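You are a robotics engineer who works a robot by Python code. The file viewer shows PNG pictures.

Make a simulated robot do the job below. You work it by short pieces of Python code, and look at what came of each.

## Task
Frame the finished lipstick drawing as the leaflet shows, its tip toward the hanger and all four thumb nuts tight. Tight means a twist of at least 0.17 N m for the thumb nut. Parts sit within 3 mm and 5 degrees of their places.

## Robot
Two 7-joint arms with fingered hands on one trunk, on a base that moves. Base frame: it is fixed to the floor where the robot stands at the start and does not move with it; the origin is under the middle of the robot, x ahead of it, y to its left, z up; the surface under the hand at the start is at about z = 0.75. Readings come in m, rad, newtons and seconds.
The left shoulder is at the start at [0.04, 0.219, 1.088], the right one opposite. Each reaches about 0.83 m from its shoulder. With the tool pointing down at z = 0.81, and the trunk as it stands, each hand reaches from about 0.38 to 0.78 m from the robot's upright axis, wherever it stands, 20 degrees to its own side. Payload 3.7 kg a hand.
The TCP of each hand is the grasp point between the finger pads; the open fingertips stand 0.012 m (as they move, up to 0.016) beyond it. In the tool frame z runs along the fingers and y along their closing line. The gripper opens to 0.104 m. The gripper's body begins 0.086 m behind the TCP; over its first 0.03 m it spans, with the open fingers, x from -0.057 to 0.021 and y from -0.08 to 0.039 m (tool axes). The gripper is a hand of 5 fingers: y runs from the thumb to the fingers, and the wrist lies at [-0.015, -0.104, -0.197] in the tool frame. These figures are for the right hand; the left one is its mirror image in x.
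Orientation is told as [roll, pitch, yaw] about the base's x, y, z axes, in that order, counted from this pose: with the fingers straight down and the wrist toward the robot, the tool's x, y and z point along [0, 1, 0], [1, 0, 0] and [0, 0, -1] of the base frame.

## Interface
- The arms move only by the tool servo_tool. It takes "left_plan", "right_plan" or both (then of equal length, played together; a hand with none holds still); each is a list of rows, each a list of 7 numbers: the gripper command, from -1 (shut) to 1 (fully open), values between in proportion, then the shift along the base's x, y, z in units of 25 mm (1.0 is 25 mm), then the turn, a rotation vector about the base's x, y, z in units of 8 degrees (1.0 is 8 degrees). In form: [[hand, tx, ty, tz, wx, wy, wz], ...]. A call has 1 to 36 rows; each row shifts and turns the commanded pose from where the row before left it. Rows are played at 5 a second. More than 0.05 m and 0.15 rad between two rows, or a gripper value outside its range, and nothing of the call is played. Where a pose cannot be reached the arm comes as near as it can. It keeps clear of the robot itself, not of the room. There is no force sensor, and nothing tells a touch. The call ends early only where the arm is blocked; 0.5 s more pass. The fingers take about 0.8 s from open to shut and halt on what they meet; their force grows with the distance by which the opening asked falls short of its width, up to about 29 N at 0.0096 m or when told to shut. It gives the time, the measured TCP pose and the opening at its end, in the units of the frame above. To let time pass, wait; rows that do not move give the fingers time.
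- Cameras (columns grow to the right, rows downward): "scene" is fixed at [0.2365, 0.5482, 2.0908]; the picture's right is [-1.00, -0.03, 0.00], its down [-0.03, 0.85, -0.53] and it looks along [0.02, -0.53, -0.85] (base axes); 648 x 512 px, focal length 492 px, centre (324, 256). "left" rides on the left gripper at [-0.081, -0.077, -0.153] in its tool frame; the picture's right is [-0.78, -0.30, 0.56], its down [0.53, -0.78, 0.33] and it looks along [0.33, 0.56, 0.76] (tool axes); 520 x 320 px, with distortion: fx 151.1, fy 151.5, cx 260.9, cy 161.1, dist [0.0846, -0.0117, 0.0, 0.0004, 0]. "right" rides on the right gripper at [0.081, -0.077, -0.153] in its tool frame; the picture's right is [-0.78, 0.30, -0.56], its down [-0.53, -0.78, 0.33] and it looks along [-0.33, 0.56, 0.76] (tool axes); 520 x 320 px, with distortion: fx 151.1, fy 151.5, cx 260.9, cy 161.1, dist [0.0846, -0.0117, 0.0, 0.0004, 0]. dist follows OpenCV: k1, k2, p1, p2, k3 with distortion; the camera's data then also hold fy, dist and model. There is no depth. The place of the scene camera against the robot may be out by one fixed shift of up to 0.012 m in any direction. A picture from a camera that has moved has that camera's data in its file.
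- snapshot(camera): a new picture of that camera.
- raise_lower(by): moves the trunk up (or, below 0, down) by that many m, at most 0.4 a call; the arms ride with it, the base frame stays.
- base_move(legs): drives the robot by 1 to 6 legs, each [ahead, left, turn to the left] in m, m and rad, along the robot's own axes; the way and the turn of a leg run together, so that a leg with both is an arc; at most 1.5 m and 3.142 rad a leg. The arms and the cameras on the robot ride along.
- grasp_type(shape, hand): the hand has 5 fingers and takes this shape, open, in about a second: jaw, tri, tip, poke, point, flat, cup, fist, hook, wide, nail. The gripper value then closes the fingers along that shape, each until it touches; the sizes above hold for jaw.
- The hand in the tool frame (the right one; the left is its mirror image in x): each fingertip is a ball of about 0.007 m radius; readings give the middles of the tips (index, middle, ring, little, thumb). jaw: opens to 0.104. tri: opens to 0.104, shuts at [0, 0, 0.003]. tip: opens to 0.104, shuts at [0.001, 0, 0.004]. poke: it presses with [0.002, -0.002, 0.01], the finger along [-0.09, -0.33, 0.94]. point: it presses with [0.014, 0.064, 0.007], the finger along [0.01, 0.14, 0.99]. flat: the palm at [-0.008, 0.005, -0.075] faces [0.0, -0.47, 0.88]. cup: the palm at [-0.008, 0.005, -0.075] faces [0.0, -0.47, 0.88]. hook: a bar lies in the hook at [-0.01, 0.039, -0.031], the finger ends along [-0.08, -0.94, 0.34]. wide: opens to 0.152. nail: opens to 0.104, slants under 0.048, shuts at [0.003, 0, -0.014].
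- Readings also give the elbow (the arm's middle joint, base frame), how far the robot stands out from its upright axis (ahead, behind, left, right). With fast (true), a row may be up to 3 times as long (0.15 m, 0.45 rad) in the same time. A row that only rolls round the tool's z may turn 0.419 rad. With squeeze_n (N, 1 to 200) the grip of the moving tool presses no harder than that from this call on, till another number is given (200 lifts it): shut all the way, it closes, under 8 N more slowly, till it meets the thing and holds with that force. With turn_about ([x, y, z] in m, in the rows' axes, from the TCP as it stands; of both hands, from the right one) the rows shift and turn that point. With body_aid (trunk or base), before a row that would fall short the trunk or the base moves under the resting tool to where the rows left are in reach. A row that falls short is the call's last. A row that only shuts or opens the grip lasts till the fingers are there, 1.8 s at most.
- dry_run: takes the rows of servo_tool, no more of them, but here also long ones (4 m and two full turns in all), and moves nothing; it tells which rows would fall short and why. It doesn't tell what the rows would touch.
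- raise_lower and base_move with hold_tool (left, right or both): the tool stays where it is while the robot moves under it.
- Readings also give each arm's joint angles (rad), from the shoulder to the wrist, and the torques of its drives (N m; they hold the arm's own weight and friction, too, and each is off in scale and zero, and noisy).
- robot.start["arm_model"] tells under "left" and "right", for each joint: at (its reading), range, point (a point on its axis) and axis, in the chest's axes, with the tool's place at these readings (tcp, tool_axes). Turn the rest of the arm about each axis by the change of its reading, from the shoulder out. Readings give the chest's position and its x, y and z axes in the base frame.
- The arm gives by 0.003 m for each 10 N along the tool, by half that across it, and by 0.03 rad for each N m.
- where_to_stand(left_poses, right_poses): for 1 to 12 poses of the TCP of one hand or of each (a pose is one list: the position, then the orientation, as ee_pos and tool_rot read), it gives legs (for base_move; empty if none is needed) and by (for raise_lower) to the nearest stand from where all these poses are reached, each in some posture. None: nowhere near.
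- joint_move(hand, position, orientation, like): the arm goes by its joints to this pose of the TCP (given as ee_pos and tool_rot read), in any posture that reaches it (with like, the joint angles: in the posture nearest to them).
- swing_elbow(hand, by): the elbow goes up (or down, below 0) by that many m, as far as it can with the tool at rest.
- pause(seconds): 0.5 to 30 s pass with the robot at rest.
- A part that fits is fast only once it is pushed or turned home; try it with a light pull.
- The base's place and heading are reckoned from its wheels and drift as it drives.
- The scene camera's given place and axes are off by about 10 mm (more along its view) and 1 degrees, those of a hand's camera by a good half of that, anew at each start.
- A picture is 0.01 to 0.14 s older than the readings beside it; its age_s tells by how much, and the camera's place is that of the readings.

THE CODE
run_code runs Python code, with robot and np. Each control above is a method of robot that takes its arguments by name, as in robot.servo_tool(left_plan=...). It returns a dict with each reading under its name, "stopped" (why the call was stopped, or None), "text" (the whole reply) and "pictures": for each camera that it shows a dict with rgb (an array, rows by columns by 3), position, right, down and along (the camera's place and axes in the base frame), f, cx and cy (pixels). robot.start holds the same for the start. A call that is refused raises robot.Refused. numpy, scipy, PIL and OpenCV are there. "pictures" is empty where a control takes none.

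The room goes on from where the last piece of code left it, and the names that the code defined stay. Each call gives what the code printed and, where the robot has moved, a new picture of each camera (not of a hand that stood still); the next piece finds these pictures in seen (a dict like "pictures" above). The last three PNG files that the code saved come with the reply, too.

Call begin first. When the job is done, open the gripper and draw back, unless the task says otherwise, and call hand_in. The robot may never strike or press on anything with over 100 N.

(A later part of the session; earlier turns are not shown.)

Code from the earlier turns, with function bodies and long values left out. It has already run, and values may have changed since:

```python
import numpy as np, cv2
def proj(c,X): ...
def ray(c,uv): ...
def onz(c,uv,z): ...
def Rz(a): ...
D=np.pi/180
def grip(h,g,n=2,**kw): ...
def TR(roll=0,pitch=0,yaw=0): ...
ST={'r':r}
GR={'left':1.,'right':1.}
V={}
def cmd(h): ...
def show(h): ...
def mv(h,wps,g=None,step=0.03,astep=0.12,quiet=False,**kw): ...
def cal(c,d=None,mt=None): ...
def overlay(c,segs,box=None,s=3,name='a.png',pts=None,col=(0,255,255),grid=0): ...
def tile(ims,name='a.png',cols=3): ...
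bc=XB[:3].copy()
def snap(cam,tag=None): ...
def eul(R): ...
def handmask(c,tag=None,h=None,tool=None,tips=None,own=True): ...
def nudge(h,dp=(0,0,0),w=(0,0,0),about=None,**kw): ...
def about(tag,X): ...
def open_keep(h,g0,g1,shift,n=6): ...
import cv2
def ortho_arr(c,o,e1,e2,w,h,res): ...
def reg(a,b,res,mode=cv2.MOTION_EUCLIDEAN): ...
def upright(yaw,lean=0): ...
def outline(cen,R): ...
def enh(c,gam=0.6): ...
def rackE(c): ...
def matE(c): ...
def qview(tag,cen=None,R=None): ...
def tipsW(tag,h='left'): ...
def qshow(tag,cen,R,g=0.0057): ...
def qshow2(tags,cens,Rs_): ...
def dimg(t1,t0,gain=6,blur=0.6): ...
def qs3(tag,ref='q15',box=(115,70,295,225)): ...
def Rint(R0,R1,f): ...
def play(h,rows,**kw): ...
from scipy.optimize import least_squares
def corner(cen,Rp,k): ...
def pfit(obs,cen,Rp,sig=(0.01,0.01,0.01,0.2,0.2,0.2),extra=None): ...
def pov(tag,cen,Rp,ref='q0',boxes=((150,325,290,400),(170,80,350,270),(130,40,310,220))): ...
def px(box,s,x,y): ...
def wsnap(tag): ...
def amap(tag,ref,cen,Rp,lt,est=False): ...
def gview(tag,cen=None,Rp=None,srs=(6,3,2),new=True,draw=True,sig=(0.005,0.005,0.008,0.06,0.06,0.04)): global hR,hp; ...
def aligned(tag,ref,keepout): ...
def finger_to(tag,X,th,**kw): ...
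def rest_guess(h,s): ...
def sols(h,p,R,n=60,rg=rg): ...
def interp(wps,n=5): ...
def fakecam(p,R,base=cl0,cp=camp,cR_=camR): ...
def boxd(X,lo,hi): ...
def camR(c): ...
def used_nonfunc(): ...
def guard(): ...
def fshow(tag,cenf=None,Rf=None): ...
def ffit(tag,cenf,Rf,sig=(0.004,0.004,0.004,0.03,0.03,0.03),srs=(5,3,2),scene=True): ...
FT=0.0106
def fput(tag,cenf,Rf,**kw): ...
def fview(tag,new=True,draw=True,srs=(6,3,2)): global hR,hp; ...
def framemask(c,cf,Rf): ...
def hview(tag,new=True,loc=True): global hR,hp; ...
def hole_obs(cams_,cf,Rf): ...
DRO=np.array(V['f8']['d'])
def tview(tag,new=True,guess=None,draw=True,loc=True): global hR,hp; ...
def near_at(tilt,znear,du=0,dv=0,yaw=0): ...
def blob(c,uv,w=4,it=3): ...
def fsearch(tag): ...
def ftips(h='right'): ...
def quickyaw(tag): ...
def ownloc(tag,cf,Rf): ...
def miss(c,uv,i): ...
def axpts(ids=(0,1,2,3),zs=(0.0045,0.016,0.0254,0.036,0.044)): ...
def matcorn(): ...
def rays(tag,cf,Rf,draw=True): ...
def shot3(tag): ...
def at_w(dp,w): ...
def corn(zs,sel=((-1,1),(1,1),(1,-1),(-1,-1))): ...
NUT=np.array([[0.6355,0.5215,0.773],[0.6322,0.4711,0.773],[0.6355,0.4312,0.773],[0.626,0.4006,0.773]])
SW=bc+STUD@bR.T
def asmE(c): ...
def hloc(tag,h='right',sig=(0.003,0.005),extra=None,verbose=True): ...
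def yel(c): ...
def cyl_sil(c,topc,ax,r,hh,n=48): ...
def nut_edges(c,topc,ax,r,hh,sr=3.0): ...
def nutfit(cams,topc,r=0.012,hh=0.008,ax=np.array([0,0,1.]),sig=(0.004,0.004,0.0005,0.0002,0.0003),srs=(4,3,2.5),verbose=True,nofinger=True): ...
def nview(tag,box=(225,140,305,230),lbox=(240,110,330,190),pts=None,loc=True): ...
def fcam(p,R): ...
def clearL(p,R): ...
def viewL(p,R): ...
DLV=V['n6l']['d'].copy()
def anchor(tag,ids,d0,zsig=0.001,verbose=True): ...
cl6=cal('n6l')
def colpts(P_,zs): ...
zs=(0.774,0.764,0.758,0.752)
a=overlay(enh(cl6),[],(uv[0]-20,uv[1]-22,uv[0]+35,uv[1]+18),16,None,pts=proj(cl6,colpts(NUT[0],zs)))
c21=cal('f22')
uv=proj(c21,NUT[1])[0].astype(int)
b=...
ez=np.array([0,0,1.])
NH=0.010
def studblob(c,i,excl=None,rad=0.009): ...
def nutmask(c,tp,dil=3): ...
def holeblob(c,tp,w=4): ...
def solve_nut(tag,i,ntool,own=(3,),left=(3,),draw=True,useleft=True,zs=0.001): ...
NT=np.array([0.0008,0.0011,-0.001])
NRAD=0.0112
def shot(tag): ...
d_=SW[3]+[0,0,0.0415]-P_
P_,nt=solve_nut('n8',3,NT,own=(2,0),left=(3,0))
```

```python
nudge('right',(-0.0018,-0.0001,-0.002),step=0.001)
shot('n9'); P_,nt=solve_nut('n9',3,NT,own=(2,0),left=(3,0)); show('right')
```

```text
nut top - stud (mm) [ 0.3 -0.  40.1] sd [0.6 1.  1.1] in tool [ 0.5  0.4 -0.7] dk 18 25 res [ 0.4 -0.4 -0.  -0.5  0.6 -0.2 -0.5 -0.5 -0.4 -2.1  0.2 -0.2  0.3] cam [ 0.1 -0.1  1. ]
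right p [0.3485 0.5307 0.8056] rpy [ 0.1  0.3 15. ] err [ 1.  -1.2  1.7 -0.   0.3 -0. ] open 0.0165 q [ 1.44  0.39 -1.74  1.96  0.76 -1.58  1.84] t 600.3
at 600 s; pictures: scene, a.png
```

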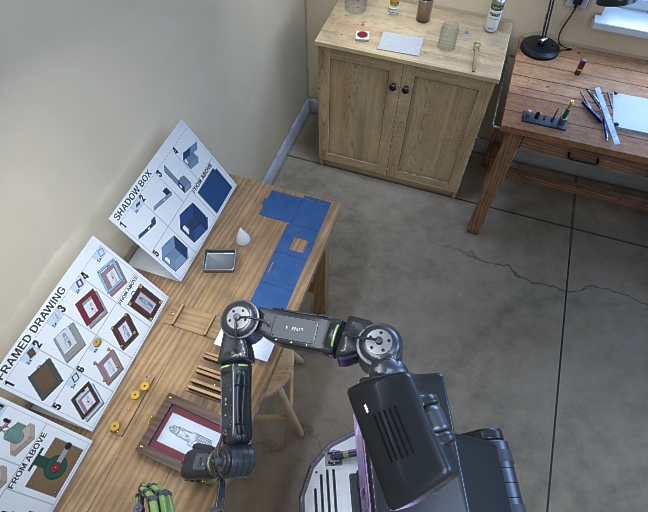

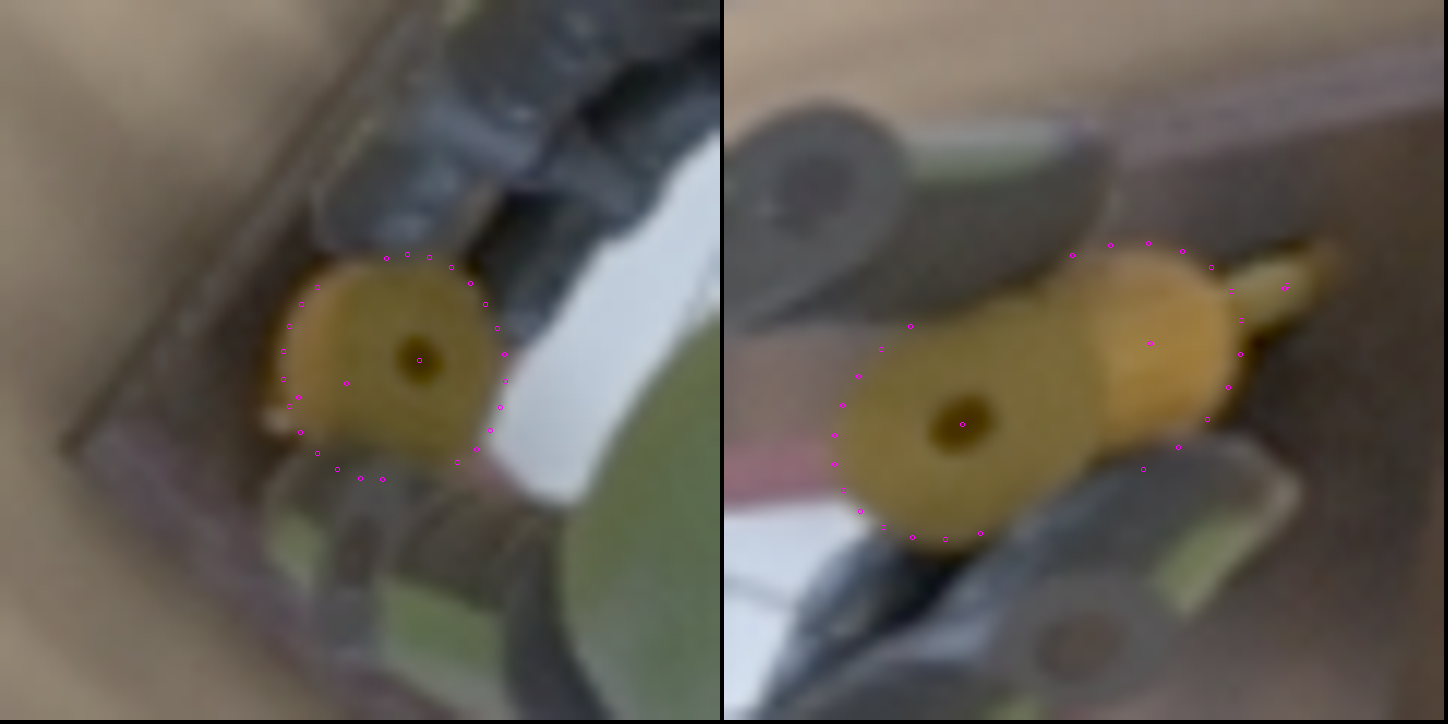

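```python
nudge('right',(0,0,-0.0065),step=0.001)
shot('n10'); P_,nt=solve_nut('n10',3,NT,own=(2,0),left=(0,),zs=0.002); show('right'); print(np.round(ftips()[[0,1,4]]*1000,1).tolist())
```

```text
nut top - stud (mm) [-0.3  0.1 32.1] sd [0.8 1.1 1.3] in tool [-0.1  0.4 -0.1] dk 21 26 res [ 0.2 -0.3 -0.  -0.3  0.4 -0.5 -0.4 -0.5  0.  -0.3  0.5] cam [-0.3  0.1  0.6]
right p [0.3477 0.5317 0.7981] rpy [ 0.1  0.3 14.9] err [ 0.2 -0.2  0.7 -0.   0.3 -0.1] open 0.0168 q [ 1.43  0.38 -1.74  1.94  0.74 -1.58  1.85] t 602.0
[[8.9, 13.0, 3.6], [-9.4, 14.5, 2.8], [0.6, -18.1, 3.0]]
at 602 s; pictures: scene, right, a.png
```

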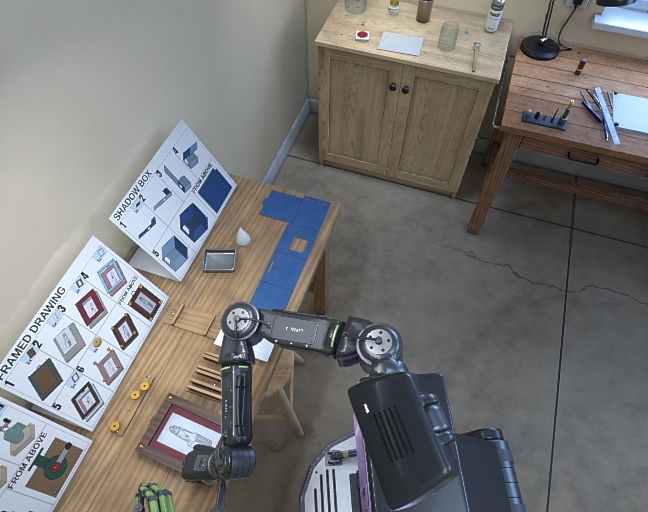

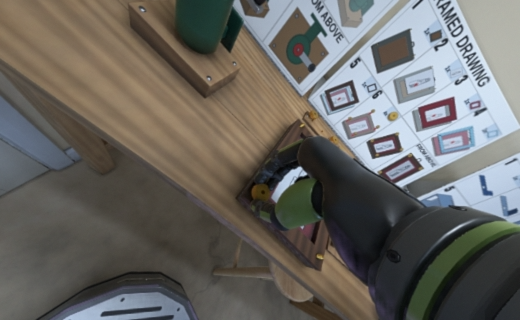

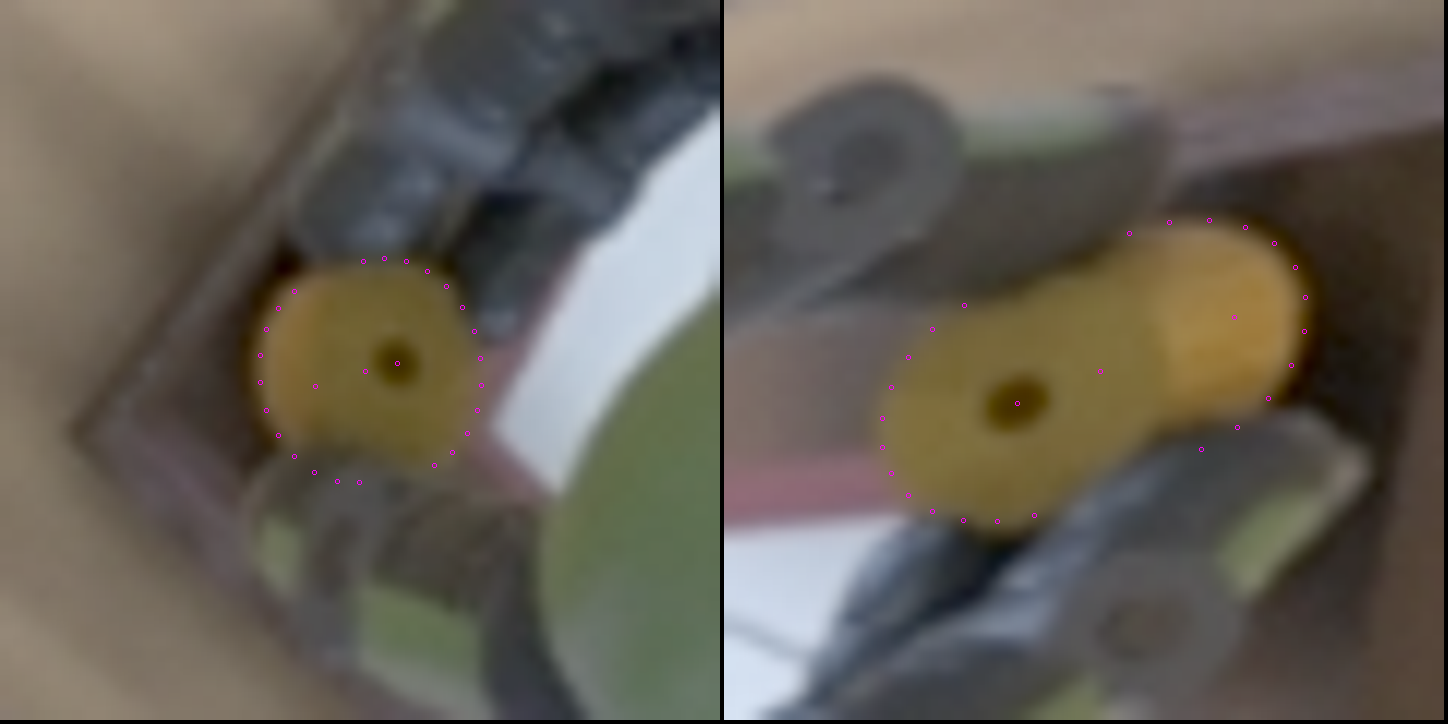

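```python
def track(tag,i,zg,new=True,draw=False,quiet=False):
    """height of the nut's top over the board from the left camera (nut taken to be on the stud's axis), and its hole in the own camera"""
    if new: shot(tag)
    V[tag]['d']=DRO.copy(); V[tag+'l']['d']=DLV.copy(); c=cal(tag); cl=cal(tag+'l'); t_=c['tool']
    hl,dkl=holeblob(cl,SW[i]+[0,0,zg]); n,m_,z_=miss(cl,hl,i); z_+=FT*1000
    ho,dko=holeblob(c,SW[i]+[0,0,zg]); n2,m2,z2=miss(c,ho,i); z2+=FT*1000
    if not quiet: print('  ',tag,'left px',np.round(hl,2),'side %.1f z %.1f (dk %d)'%(m_,z_,dkl),'| own px',np.round(ho,2),'side %.1f z %.1f (dk %d)'%(m2,z2,dko),'| tcp z %.1f cmd %.1f'%(1000*(t_[0][2]-bc[2]),1000*(cmd('right')[0][2]-bc[2])),'yaw %.1f'%(eul(t_[1])[2]-90),'open %.1f'%(1000*ST['r']['right_opening']))
    if draw:
        ims=[]
        for c_x,w_ in ((c,36),(cl,36)):
            m3=proj(c_x,SW[i]+[0,0,0.022])[0].astype(int); x0_=int(np.clip(m3[0]-w_,0,520-2*w_)); y0_=int(np.clip(m3[1]-w_,0,320-2*w_))
            ims.append(overlay(enh(c_x),[],(x0_,y0_,x0_+2*w_,y0_+2*w_),10,None,pts=proj(c_x,axpts((i,),(0.0151,0.0254,0.035)))))
        tile(ims,'a.png',2)
    return z_/1000,hl,ho
z_,_a,_b=track('n10',3,0.032,new=False)
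for k in range(2):
    nudge('right',(0,0,-0.0015),step=0.001); z_,_a,_b=track('n11_%d'%k,3,z_-0.001,draw=True)
```

```text
n10 left px [472.93  64.16] side -0.4 z 32.0 (dk 26) | own px [262.61 191.78] side 0.1 z 31.3 (dk 21) | tcp z 31.4 cmd 31.3 yaw 14.9 open 16.8
   n11_0 left px [473.4   64.22] side -0.4 z 31.8 (dk 24) | own px [262.99 192.17] side 0.7 z 30.9 (dk 20) | tcp z 30.1 cmd 29.8 yaw 15.0 open 17.3
   n11_1 left px [473.16  64.3 ] side -0.3 z 31.9 (dk 23) | own px [262.98 192.08] side 0.7 z 30.0 (dk 20) | tcp z 29.1 cmd 28.3 yaw 15.0 open 17.1
at 604 s; pictures: scene, a.png
```

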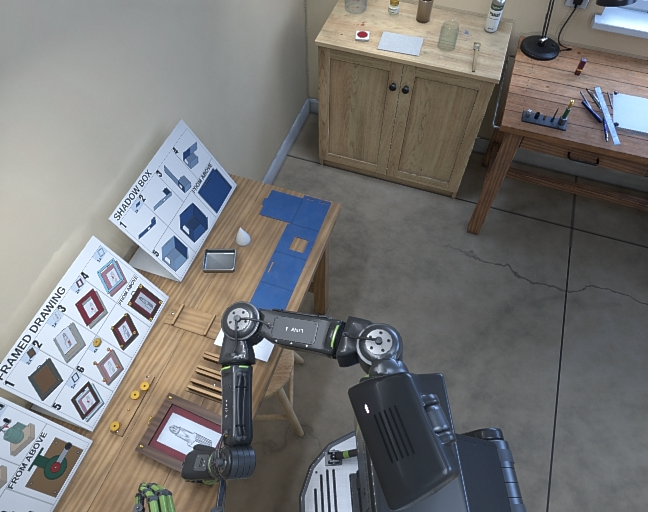

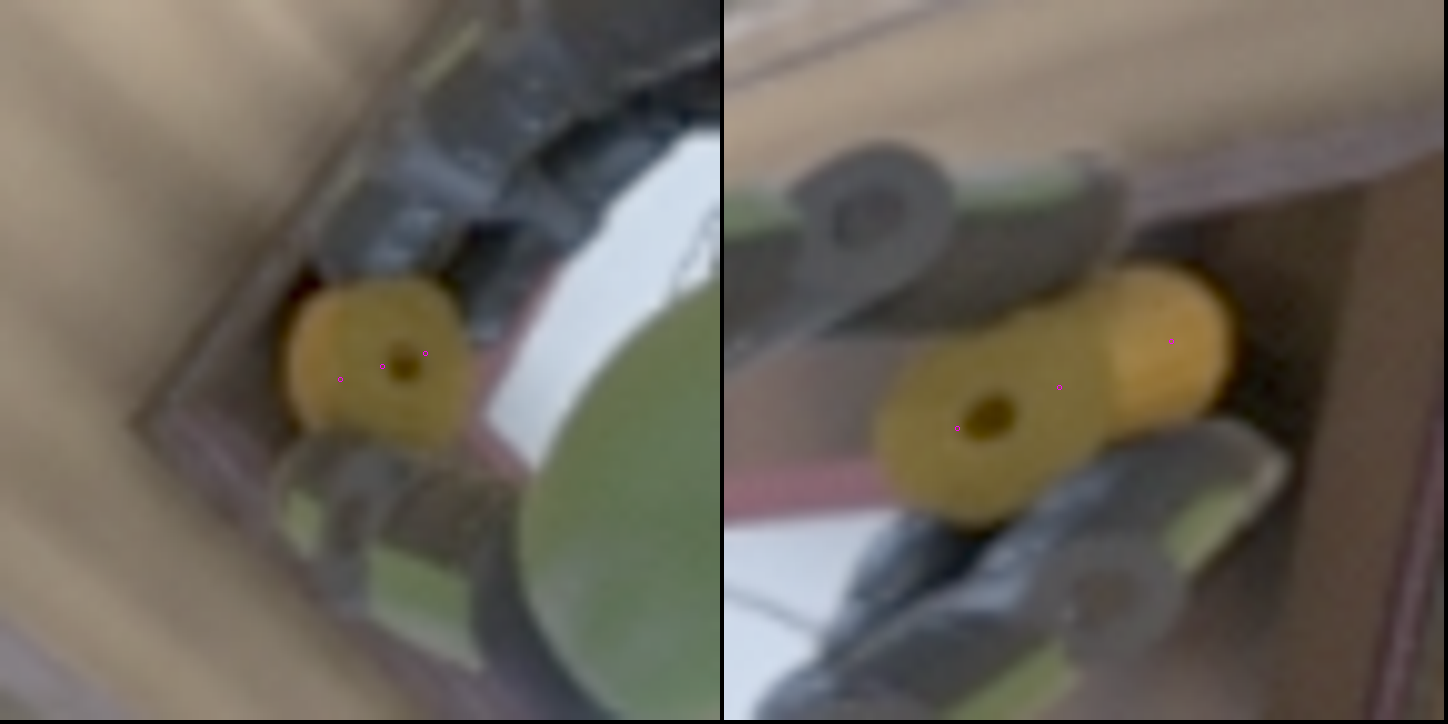

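```python
def boardpx(tag,ids=(0,)):
    cl=cal(tag+'l'); return [np.round(studblob(cl,k),2).tolist() for k in ids]
def turn(deg,dz=0,about=(0.0005,0.0004,0),astep=0.08,**kw):
    p,R=cmd('right'); a=R@np.array(about); n_=max(1,int(np.ceil(abs(deg)*D/astep))); wps=[]
    for k in range(1,n_+1):
        Q=Rz(deg*D*k/n_); wps.append((p+a-Q@a+[0,0,dz*k/n_],Q@R))
    return mv('right',wps,step=0.03,astep=astep*1.01,quiet=True,**kw)
print(boardpx('n11_1'))
nudge('right',(0,0,0.0012),step=0.001)
for k in range(2):
    turn(-17.5,astep=0.06); z_,_a,_b=track('n12_%d'%k,3,z_,draw=True); print(boardpx('n12_%d'%k))
show('right')
```

```text
[[467.71, 185.02]]
   n12_0 left px [473.22  64.2 ] side -0.4 z 31.9 (dk 22) | own px [262.76 191.69] side -0.1 z 30.5 (dk 16) | tcp z 29.8 cmd 29.5 yaw -2.6 open 17.2
[[467.75, 184.96]]
   n12_1 left px [473.   64.3] side -0.3 z 31.9 (dk 22) | own px [263.19 191.53] side 0.0 z 31.4 (dk 14) | tcp z 29.6 cmd 29.5 yaw -20.0 open 16.5
[[467.56, 184.91]]
right p [0.3483 0.5312 0.7964] rpy [ -0.1  -0.1 -20. ] err [ 1.1 -1.   0.8 -0.1 -0.  -0. ] open 0.0165 q [ 1.45  0.19 -1.76  1.72  0.97 -1.86  2.36] t 607.4
at 607 s; pictures: scene, right, a.png
```

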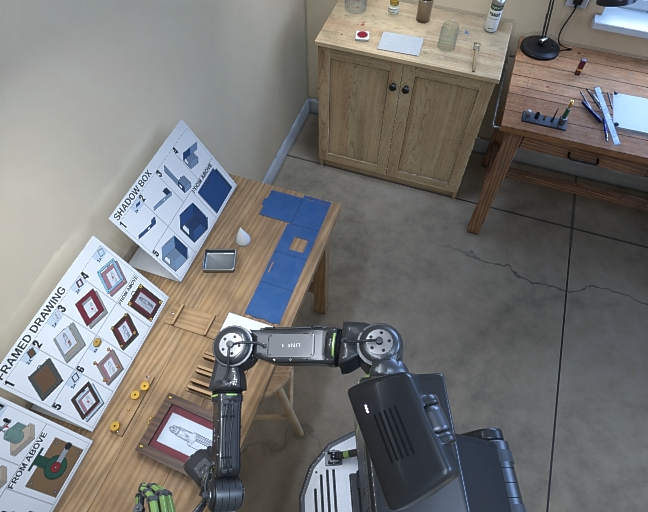

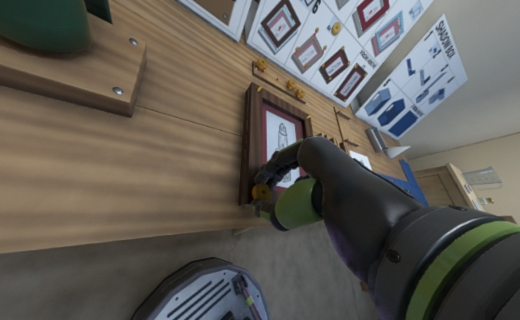

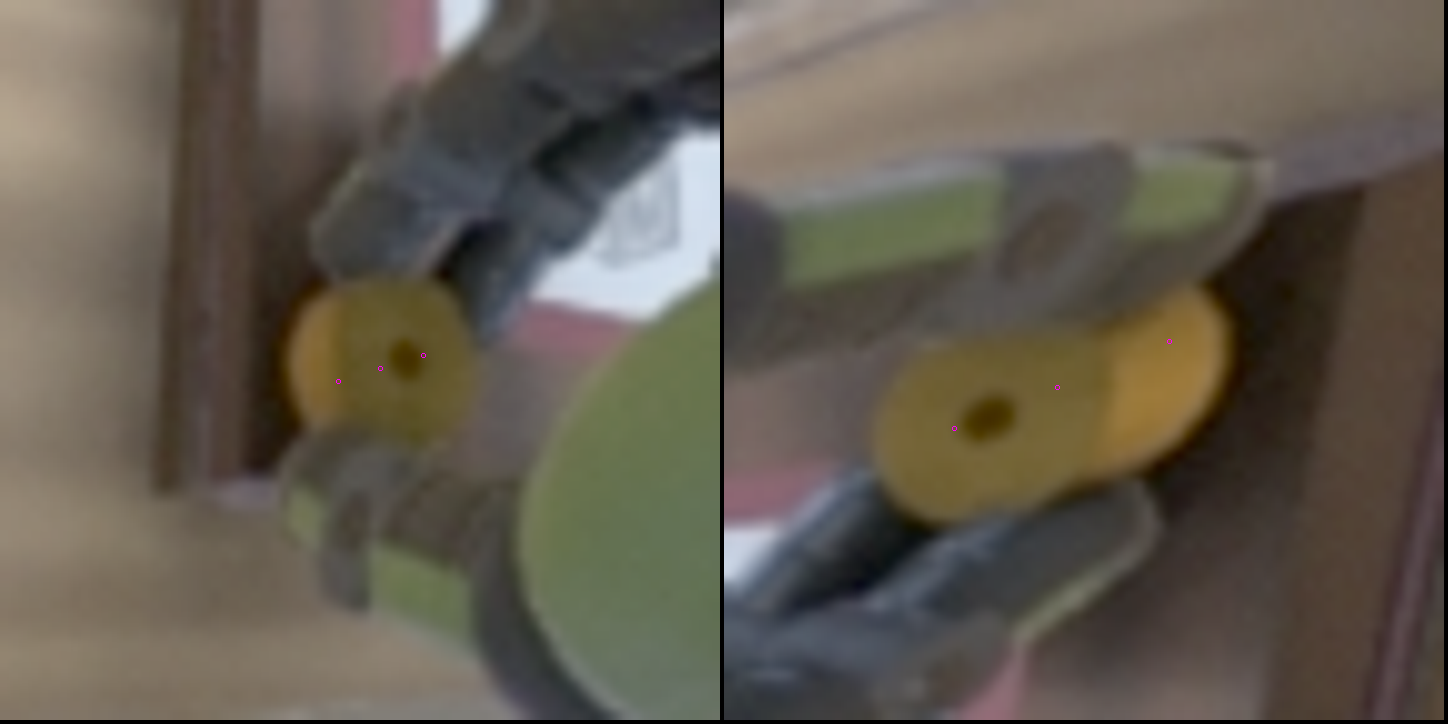

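```python
nudge('right',(0,0,0.002),step=0.001)
grip('right',-0.3,3)
z_,_a,_b=track('n13',3,z_)
turn(60,astep=0.2); z_,_a,_b=track('n14',3,z_)
turn(65,astep=0.2); z_,_a,_b=track('n15',3,z_,draw=True); show('right'); print(boardpx('n15'))
```

```text
right p [0.3478 0.5319 0.7983] rpy [ -0.2  -0.2 -19.9] err [ 0.7 -0.3  0.7 -0.2 -0.1  0.1] open 0.0363 q [ 1.45  0.19 -1.75  1.73  0.97 -1.86  2.36] t 609.8
   n13 left px [473.23  64.24] side -0.4 z 31.7 (dk 28) | own px [262.3  191.61] side -0.1 z 30.9 (dk 18) | tcp z 31.6 cmd 31.5 yaw -20.0 open 36.3
   n14 left px [474.82  64.56] side -1.0 z 30.5 (dk 42) | own px [261.04 191.79] side -0.0 z 29.2 (dk 31) | tcp z 31.8 cmd 31.5 yaw 40.0 open 36.3
   n15 left px [475.75  64.84] side -1.8 z 29.6 (dk 7) | own px [260.65 189.93] side -2.4 z 29.1 (dk 19) | tcp z 31.8 cmd 31.5 yaw -255.2 open 36.3
right p [0.3489 0.5305 0.7988] rpy [  0.    0.3 104.8] err [ 0.6 -1.8  1.2 -0.3 -0.1 -0.2] open 0.0363 q [ 1.64  0.58 -2.    1.71  1.83 -0.56 -0.41] t 613.6
[[468.54, 185.47]]
at 614 s; pictures: scene, right, a.png
```

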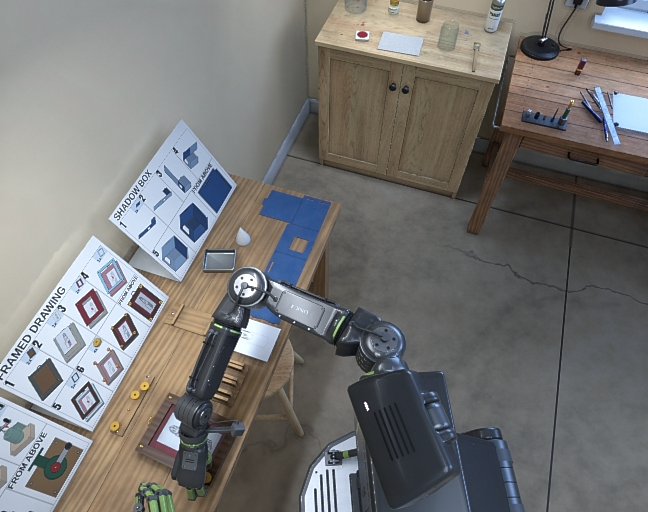

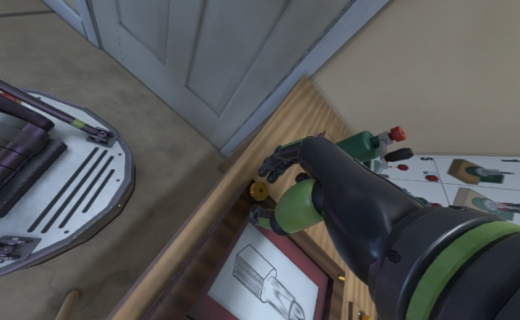

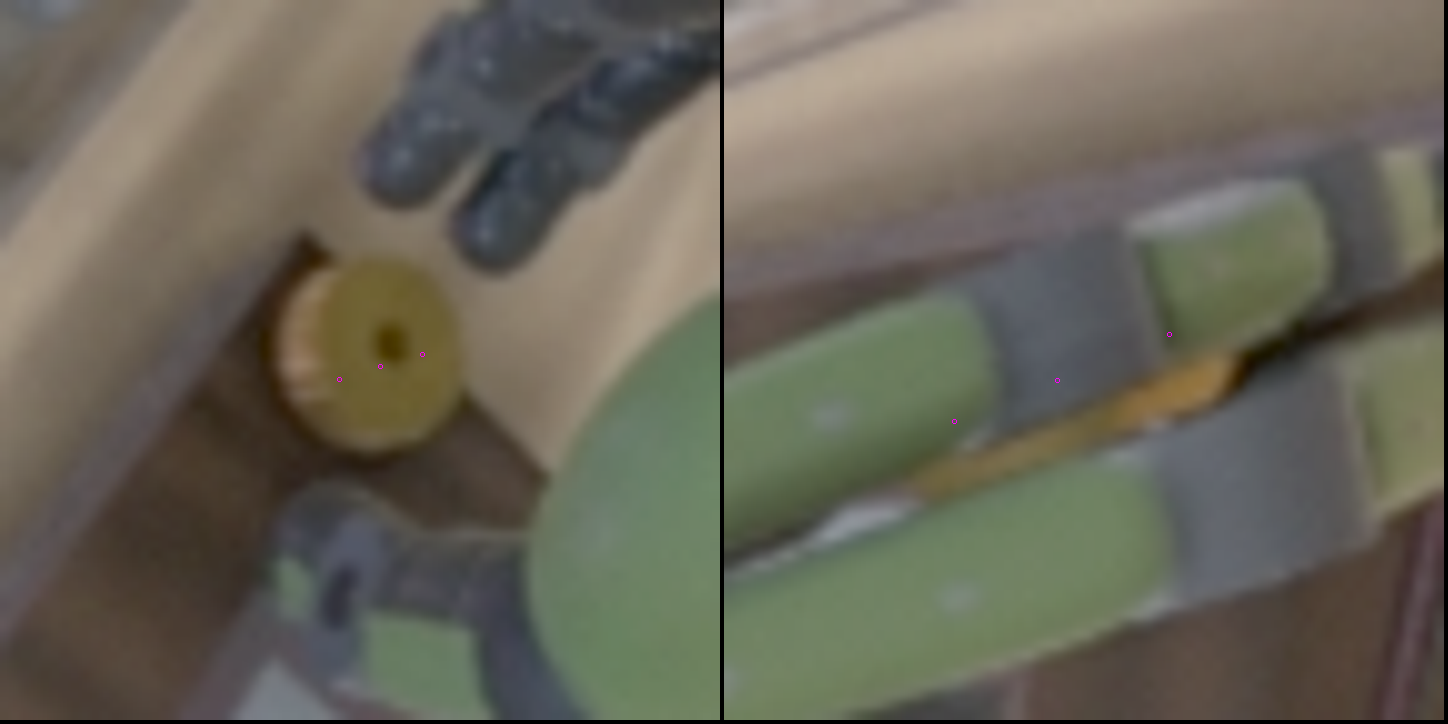

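```python
def lloc(tag,verbose=False):
    V[tag]['d']=DRO.copy(); t_=cal(tag)['tool']; V[tag+'l']['d']=DLV.copy(); cl=cal(tag+'l')
    m=handmask(cl,tag,'right',t_)
    for k in range(4): m=m|nutmask(cl,SW[k]+[0,0,0.03],7)*NUTON[k]
    return hloc(tag+'l','left',sig=(0.002,0.003),extra=m,verbose=verbose)
NUTON=[False,False,False,True]
for tg in ('n9','n10','n11_1','n12_1','n13','n14','n15'):
    cl=lloc(tg,True); hl,dk=holeblob(cl,SW[3]+[0,0,0.031 if tg!='n9' else 0.04]); n,m_,z_=miss(cl,hl,3); print(tg,np.round(hl,2),m_,z_+FT*1000,round(dk),'FL miss',miss(cl,studblob(cl,0),0)[1:], np.round(V[tg+'l']['cp'],4) if 0 else '')
ims=[overlay(enh(cal(tg+'l')),[],(440,20,520,100),7,None) for tg in ('n12_1','n13','n14')]; tile(ims,'a.png',3)
```

```text
fit n 79 inl 0.89 med 0.45 sd [0.8 0.8 0.8 2.1 2.1 2.2]
   n9l d mm [0.2 2.9 0.4] deg [ 0.22 -0.26 -0.05]
n9 [464.39  67.86] -0.56 39.4 25 FL miss (np.float64(-0.24), np.float64(8.8)) 
  fit n 73 inl 0.82 med 0.34 sd [0.8 0.8 0.8 2.1 2.3 2.3]
   n10l d mm [-0.   3.8  1.1] deg [ 0.1  -0.14  0.03]
n10 [472.93  64.16] 0.16 31.6 26 FL miss (np.float64(-0.5), np.float64(8.8)) 
  fit n 75 inl 0.77 med 0.35 sd [0.8 0.8 0.8 2.1 2.3 2.3]
   n11_1l d mm [0.2 3.4 0.9] deg [ 0.14 -0.17  0.02]
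n11_1 [473.16  64.3 ] -0.04 31.700000000000003 24 FL miss (np.float64(-0.67), np.float64(9.1)) 
  fit n 62 inl 0.95 med 0.33 sd [1.2 1.  1.1 2.3 2.2 2.2]
   n12_1l d mm [-1.9  4.6  2.6] deg [ 0.16 -0.11  0.04]
n12_1 [473.   64.3] 1.75 31.299999999999997 22 FL miss (np.float64(-0.09), np.float64(8.6)) 
  fit n 61 inl 0.89 med 0.33 sd [1.2 1.  1.2 2.3 2.3 2.3]
   n13l d mm [-1.7  4.3  2.3] deg [ 0.16 -0.11  0.05]
n13 [473.23  64.24] 1.58 31.299999999999997 28 FL miss (np.float64(-0.04), np.float64(8.6)) 
  fit n 78 inl 0.86 med 0.31 sd [0.7 0.8 0.8 2.1 2.3 2.3]
   n14l d mm [-0.1  2.2  0.9] deg [ 0.16 -0.22 -0.04]
n14 [474.82  64.56] -0.1 31.200000000000003 43 FL miss (np.float64(-0.23), np.float64(8.7)) 
  fit n 49 inl 1.00 med 0.43 sd [1.3 1.3 1.3 2.5 2.5 2.5]
   n15l d mm [-2.2  4.3  2.8] deg [ 0.13 -0.15 -0.01]
n15 [475.75  64.84] 0.6 29.6 8 FL miss (np.float64(-0.21), np.float64(8.1))
at 614 s; pictures: a.png
```

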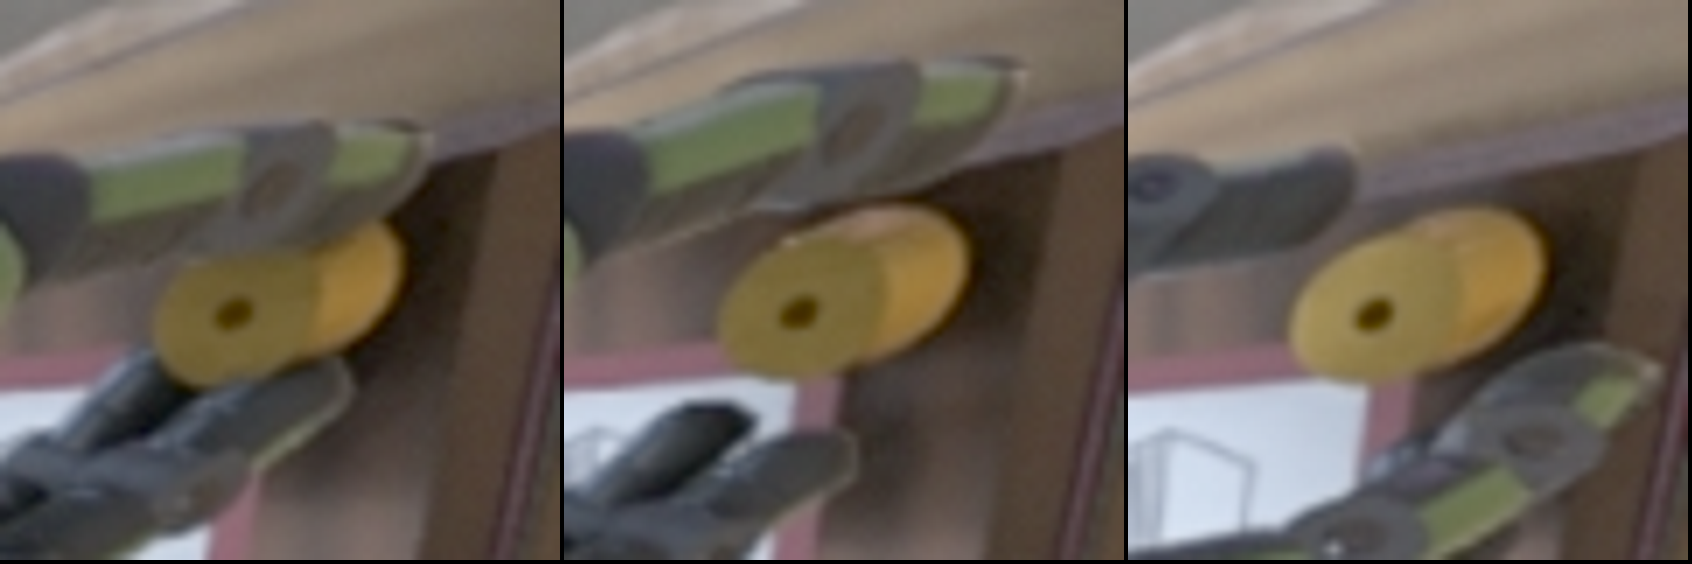

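```python
NZ=[None,None,None,0.0312]; OFFS={3:{-20:cmd('right')[0][:2]*0+np.array([0.3472,0.5322])-SW[3][:2]}}
def yawof(R): return np.degrees(np.arctan2(R[1,1],R[0,1]))
def nut_tool(tag,ztool):
    V[tag]['d']=DRO.copy(); c=cal(tag); t_=c['tool']; g_=t_[0]+t_[1]@[0.0005,0.0005,ztool]; ho,dk=holeblob(c,g_)
    d=np.ravel(ray(c,np.array([ho]))); o=c['position']; zz=t_[1][:,2]; s_=((g_-o)@zz)/(d@zz); return t_[1].T@(o+s_*d-t_[0]),dk
def offs(i,yw):
    ks=sorted(OFFS[i]); return np.array([np.interp(yw,ks,[OFFS[i][k][j] for k in ks]) for j in (0,1)])
def learn(tag,i,gain=1.0):
    p,R=cmd('right'); yw=int(round(yawof(R))); nt,dk=nut_tool(tag,p[2]-bc[2]-NZ[i]); e=R@np.r_[nt[:2]-[0.0003,0.0006],0]
    if dk>8 and np.linalg.norm(e)<0.006: OFFS[i][yw]=p[:2]+gain*e[:2]-SW[i][:2]
    return np.round(e[:2]*1000,1),round(dk)
def at(i,yw,z): return (np.r_[SW[i][:2]+offs(i,yw),bc[2]+z],TR(0,0,yw))
def arc(i,y0,y1,z0,z1=None,dstep=8,g=None,**kw):
    z1=z0 if z1 is None else z1; n_=int(np.ceil(abs(y1-y0)/dstep))
    return mv('right',[at(i,y0+(y1-y0)*k/n_,z0+(z1-z0)*k/n_) for k in range(1,n_+1)],g=g,step=0.03,astep=dstep*D*1.02,quiet=True,**kw)
def height(tag,i,zg):
    cl=lloc(tag); hl,dk=holeblob(cl,SW[i]+[0,0,zg]); n,m_,z_=miss(cl,hl,i); return (z_+FT*1000)/1000,m_,dk,V[tag+'l']['d']-DLV
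print(cmd('right')[0],yawof(cmd('right')[1]),learn('n15',3)); OFFS[3][40]=OFFS[3][-20]*0.5+0.5*(np.array([0.3478,0.5319])-SW[3][:2]); print(OFFS)
mv('right',[at(3,105,0.0318)],step=0.002,quiet=True); snap('right','n16'); print(learn('n16',3,0.5))
grip('right',-1,3,squeeze_n=8); print(np.round(ftips()[[0,1,4]]*1000,1).tolist())
arc(3,105,40,0.0312); shot('n17'); print(height('n17',3,0.031),nut_tool('n17',0.0005),boardpx('n17'))
arc(3,40,-20,0.0310); shot('n18'); print(height('n18',3,0.031),nut_tool('n18',0.0005),boardpx('n18'))
z_,_a,_b=track('n18',3,0.031,new=False,draw=True); show('right')
```

```text
[0.3483 0.5323 0.7976] 105.00000000000021 (array([-3.1, -0.2]), 19)
{3: {-20: array([ 0.0014, -0.0011]), 105: array([-0.0006, -0.0013]), 40: array([ 0.0017, -0.0013])}}
(array([-0.2, -0.2]), 19)
right p [0.3443 0.532  0.7989] rpy [  0.    0.3 104.8] err [-0.8 -0.   1.  -0.3 -0.1 -0.2] open 0.0175 q [ 1.64  0.57 -2.01  1.72  1.82 -0.55 -0.4 ] t 616.3
[[7.4, 14.1, 3.7], [-9.8, 14.7, 3.6], [0.0, -19.2, 2.9]]
(np.float64(0.031100000000000003), np.float64(-0.1), np.float64(33.75000000000001), array([ 0.0002,  0.0026, -0.0008, -0.01  ,  0.0025, -0.0024])) (array([-0.0006,  0.0007,  0.0005]), np.float64(27.75)) [[468.15, 185.48]]
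(np.float64(0.030899999999999997), np.float64(2.64), np.float64(24.500000000000004), array([-0.0023,  0.0049,  0.001 , -0.0103,  0.0045, -0.0012])) (array([-0.0009,  0.0004,  0.0005]), np.float64(12.75)) [[467.67, 185.36]]
   n18 left px [472.79  64.49] side -0.2 z 31.9 (dk 24) | own px [262.91 192.11] side 1.0 z 32.2 (dk 12) | tcp z 31.9 cmd 31.0 yaw -20.1 open 16.6
right p [0.3472 0.5315 0.7993] rpy [ -0.2   0.1 -20.1] err [ 0.  -0.7  2.2 -0.2  0.1 -0.1] open 0.0166 q [ 1.44  0.19 -1.75  1.72  0.96 -1.86  2.35] t 620.7
at 621 s; pictures: scene, right, a.png
```

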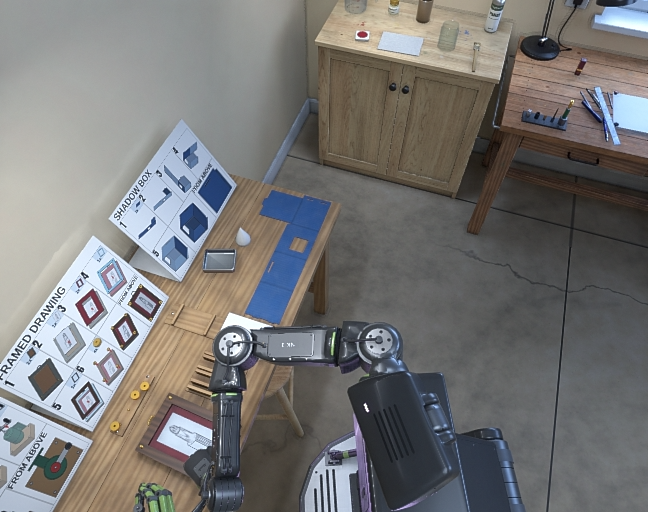

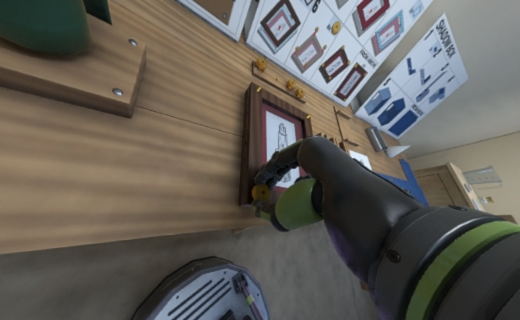

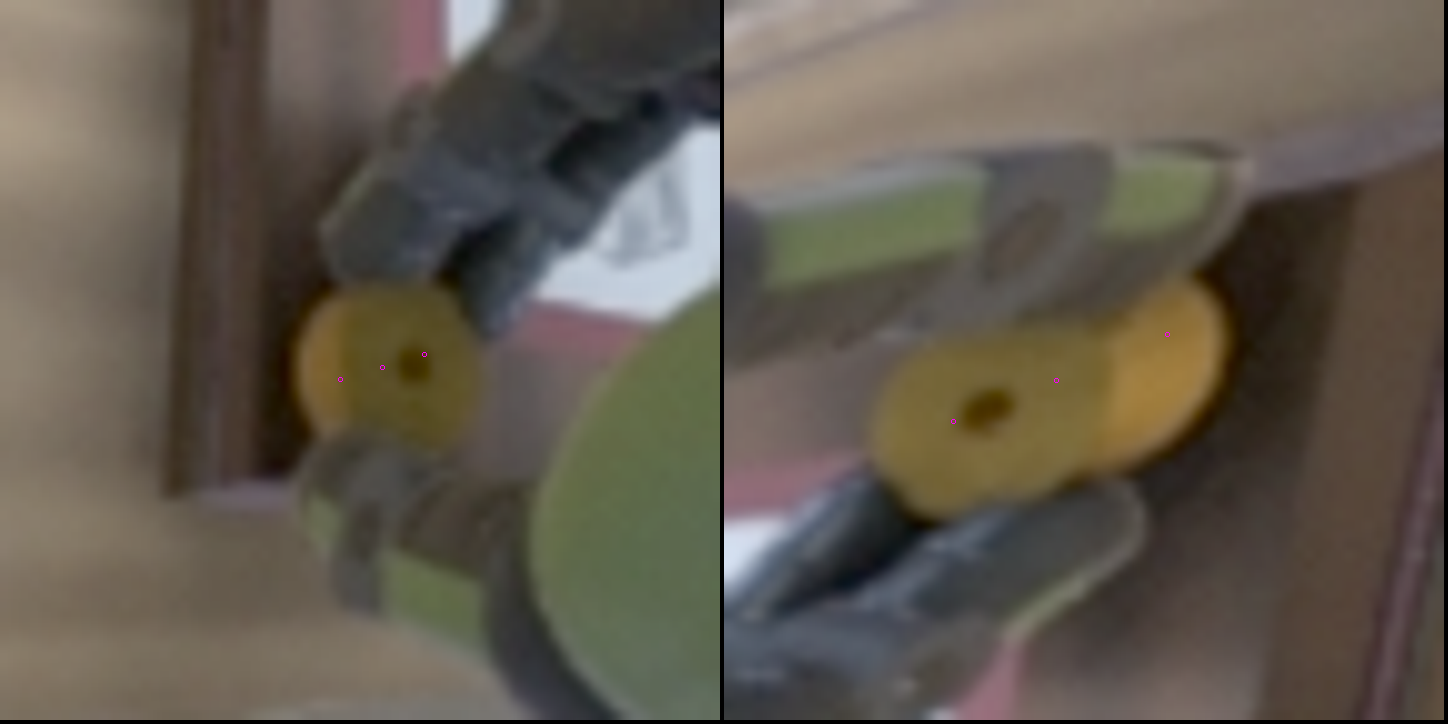

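```python
LOG=[]
def stroke(i,y0,y1,ym,sq=8,tagp='s',zoff=0.0006,push=0.0008,dstep=8):
    """starts shut or open at y1; opens, swings back (measuring at ym), grips at y0, turns to y1"""
    k=len(LOG); tag='%s%d'%(tagp,k)
    if GR['right']<-0.9:
        mv('right',[at(i,y1,NZ[i]+zoff)],step=0.002,quiet=True); play_open()
    arc(i,y1,ym,NZ[i]+zoff,dstep=14); shot(tag); z_,m_,dk,dd=height(tag,i,NZ[i])
    if dk>8 and abs(z_-NZ[i])<0.004: NZ[i]=z_
    e1=learn(tag,i,0.5)
    arc(i,ym,y0,NZ[i]+zoff,dstep=14); snap('right',tag+'b'); e0=learn(tag+'b',i,0.7)
    if np.linalg.norm(e0[0])>0.8: mv('right',[at(i,y0,NZ[i]+zoff)],step=0.002,quiet=True)
    mv('right',[at(i,y0,NZ[i]+zoff)]*1,g=-1,quiet=True,squeeze_n=sq) if 0 else gripq(-1,3,squeeze_n=sq)
    op=ST['r']['right_opening']
    arc(i,y0,y1,NZ[i]+zoff-push,dstep=dstep)
    LOG.append((i,z_,dd)); print(tag,'before: z %.2f side %.1f dk %d'%(z_*1000,m_,dk),'cam d',np.round(dd*1000,1),'e',e1,e0,'open %.1f -> %.1f'%(op*1000,ST['r']['right_opening']*1000),'t',round(ST['r']['time_s']))
import io,contextlib
def gripq(g,n,**kw):
    with contextlib.redirect_stdout(io.StringIO()): grip('right',g,n,**kw)
def play_open(): gripq(-0.3,2)
for k in range(3): stroke(3,105,-20,40)
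z_,_a,_b=track('n19',3,0.030,draw=True); print(height('n19',3,0.030))
```

```text
s0 before: z 31.20 side 0.5 dk 39 cam d [  0.2   2.9  -0.5 -10.9   3.   -2. ] e (array([-1.8,  0. ]), 27) (array([-0.6,  0.2]), 24) open 17.6 -> 16.4 t 632
s1 before: z 30.90 side -0.1 dk 40 cam d [  1.3   3.    1.5 -11.    0.2  -2.8] e (array([-2.,  1.]), 36) (array([-0. , -0.3]), 20) open 16.5 -> 16.5 t 642
s2 before: z 30.90 side 0.6 dk 46 cam d [  0.4   3.5  -0.4 -11.3   2.1  -3.3] e (array([-1.4, -0.8]), 33) (array([-0.1, -0.7]), 19) open 17.2 -> 16.3 t 654
   n19 left px [474.23  63.73] side 0.5 z 30.8 (dk 21) | own px [262.62 193.09] side 1.6 z 30.8 (dk 13) | tcp z 31.4 cmd 30.7 yaw -19.9 open 16.3
(np.float64(0.0302), np.float64(2.38), np.float64(21.249999999999996), array([-0.0019,  0.005 ,  0.0013, -0.0102,  0.0022, -0.003 ]))
at 654 s; pictures: scene, a.png
```

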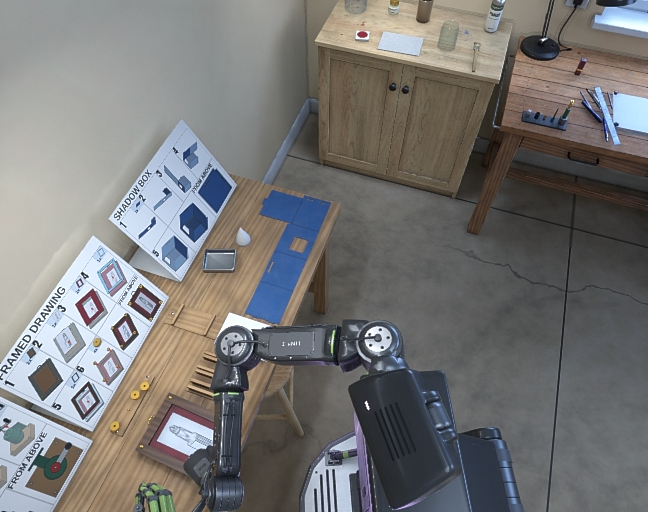

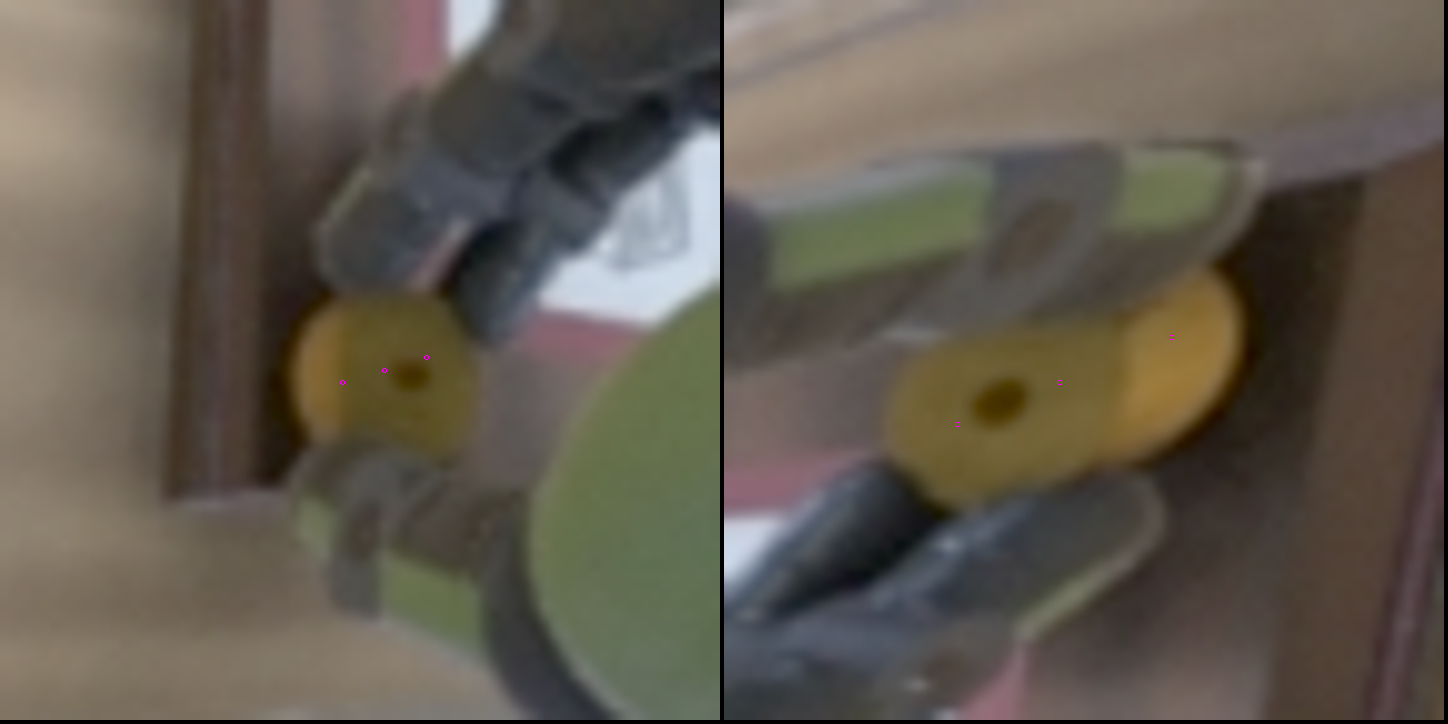

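```python
def patchpos(img,ref,uv,w=9,sr=14):
    x,y=int(round(uv[0])),int(round(uv[1])); T_=ref[y-w:y+w+1,x-w:x+w+1]; y0_,x0_=max(y-w-sr,0),max(x-w-sr,0); S_=img[y0_:y+w+sr+1,x0_:x+w+sr+1]
    r_=cv2.matchTemplate(S_,T_,cv2.TM_CCOEFF_NORMED); j,i_=np.unravel_index(r_.argmax(),r_.shape); o=np.array([i_+x0_-(x-w),j+y0_-(y-w)],float)
    if 0<j<r_.shape[0]-1 and 0<i_<r_.shape[1]-1:
        o+=[0.5*(r_[j,i_-1]-r_[j,i_+1])/(r_[j,i_-1]-2*r_[j,i_]+r_[j,i_+1]),0.5*(r_[j-1,i_]-r_[j+1,i_])/(r_[j-1,i_]-2*r_[j,i_]+r_[j+1,i_])]
    return o,r_.max()
def lrgb(tag): return np.asarray(cal(tag)['rgb']).astype(np.float32)
WATCH={3:[SW[0]+[0.006,0.006,0.015]]}
def moved(i,ref):
    snap('left','w'); V['w']['d']=DLV.copy(); V[ref]['d']=V[ref].get('d',DLV)
    o=[patchpos(lrgb('w'),lrgb(ref),proj(cal(ref),P_)[0]) for P_ in WATCH[i]]
    o=max(o,key=lambda t:t[1]); return np.linalg.norm(o[0]),o[1]
def stroke(i,y0,y1,ym,sq=5,zoff=0.0008,push=0.0006,dstep=9,seg=45,lim=2.5):
    k=len(LOG); tag='s%d'%k; yc=int(round(yawof(cmd('right')[1])))
    if GR['right']<-0.9: play_open()
    if yc!=ym: arc(i,yc,ym,NZ[i]+zoff,dstep=15)
    shot(tag); z_,m_,dk,dd=height(tag,i,NZ[i])
    if dk>8 and abs(z_-NZ[i])<0.004: NZ[i]=z_
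    e1=learn(tag,i,0.4)
    if ym!=y0: arc(i,ym,y0,NZ[i]+zoff,dstep=15)
    snap('right',tag+'b'); e0=learn(tag+'b',i,0.6)
    if np.linalg.norm(e0[0])>1.0: mv('right',[at(i,y0,NZ[i]+zoff)],step=0.002,quiet=True)
    gripq(-1,2,squeeze_n=sq); op=ST['r']['right_opening']; ys=np.linspace(y0,y1,int(np.ceil(abs(y1-y0)/seg))+1); mvd=[]; ok=True
    for a_,b_ in zip(ys[:-1],ys[1:]):
        arc(i,a_,b_,NZ[i]+zoff-push,dstep=dstep); d_,q_=moved(i,tag+'l'); mvd.append((round(float(d_),1),round(float(q_),2)))
        if d_>lim or q_<0.6 or ST['r']['stopped']: ok=False; break
    op2=ST['r']['right_opening']
    if ok: play_open(); snap('right',tag+'e'); e2=learn(tag+'e',i,0.5)
    else: e2=None
    LOG.append((i,z_,dd)); print(tag,'z %.2f side %.1f dk %d'%(z_*1000,m_,dk),'cam',np.round(dd*1000,1),'e',e0[0],e1[0],e2 and e2[0],'open %.1f>%.1f'%(op*1000,op2*1000),mvd,'t',round(ST['r']['time_s']))
    return ok
import time; t0_=time.time()
for k in range(5):
    if not stroke(3,120,-20,40): break
print(time.time()-t0_); z_,_a,_b=track('n20',3,NZ[3],draw=True); show('right')
```

```text
s3 z 30.60 side 0.7 dk 43 cam [  0.6   3.4   0.  -11.2   2.4  -2.5] e [-1.1 -1. ] [-0.5 -0.7] [-0.9  1.3] open 15.7>15.4 [(0.1, 0.99), (0.2, 0.99), (0.7, 0.99), (1.0, 0.98)] t 668
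s4 z 29.10 side -1.2 dk 37 cam [  0.7   1.1  -1.1 -11.    4.6  -0.5] e [1.3 3.4] [1.5 2.9] [0.7 0.5] open 15.9>14.0 [(0.4, 0.99), (0.7, 0.98), (0.5, 0.99), (0.8, 0.97)] t 680
s5 z 29.00 side -1.1 dk 39 cam [ -0.1   1.    0.1 -11.9   4.8   0.1] e [1.8 2.2] [3.1 1.6] [-1.8 -1.3] open 18.9>17.7 [(0.7, 0.99), (0.9, 0.98), (0.9, 0.97), (1.4, 0.98)] t 692
Traceback (most recent call last):
  File "code215", line 34, in <module>
    if not stroke(3,120,-20,40): break
           ~~~~~~^^^^^^^^^^^^^^
  File "code215", line 20, in stroke
    if ym!=y0: arc(i,ym,y0,NZ[i]+zoff,dstep=15)
               ~~~^^^^^^^^^^^^^^^^^^^^^^^^^^^^^
  File "code213", line 15, in arc
    return mv('right',[at(i,y0+(y1-y0)*k/n_,z0+(z1-z0)*k/n_) for k in range(1,n_+1)],g=g,step=0.03,astep=dstep*D*1.02,quiet=True,**kw)
  File "code123", line 11, in play
    guard(); return _play0(h,rows,**kw)
                    ~~~~~~^^^^^^^^^^^^^
Refused: row 6 steps farther than a row can; nothing moved
at 693 s; pictures: scene, right
```

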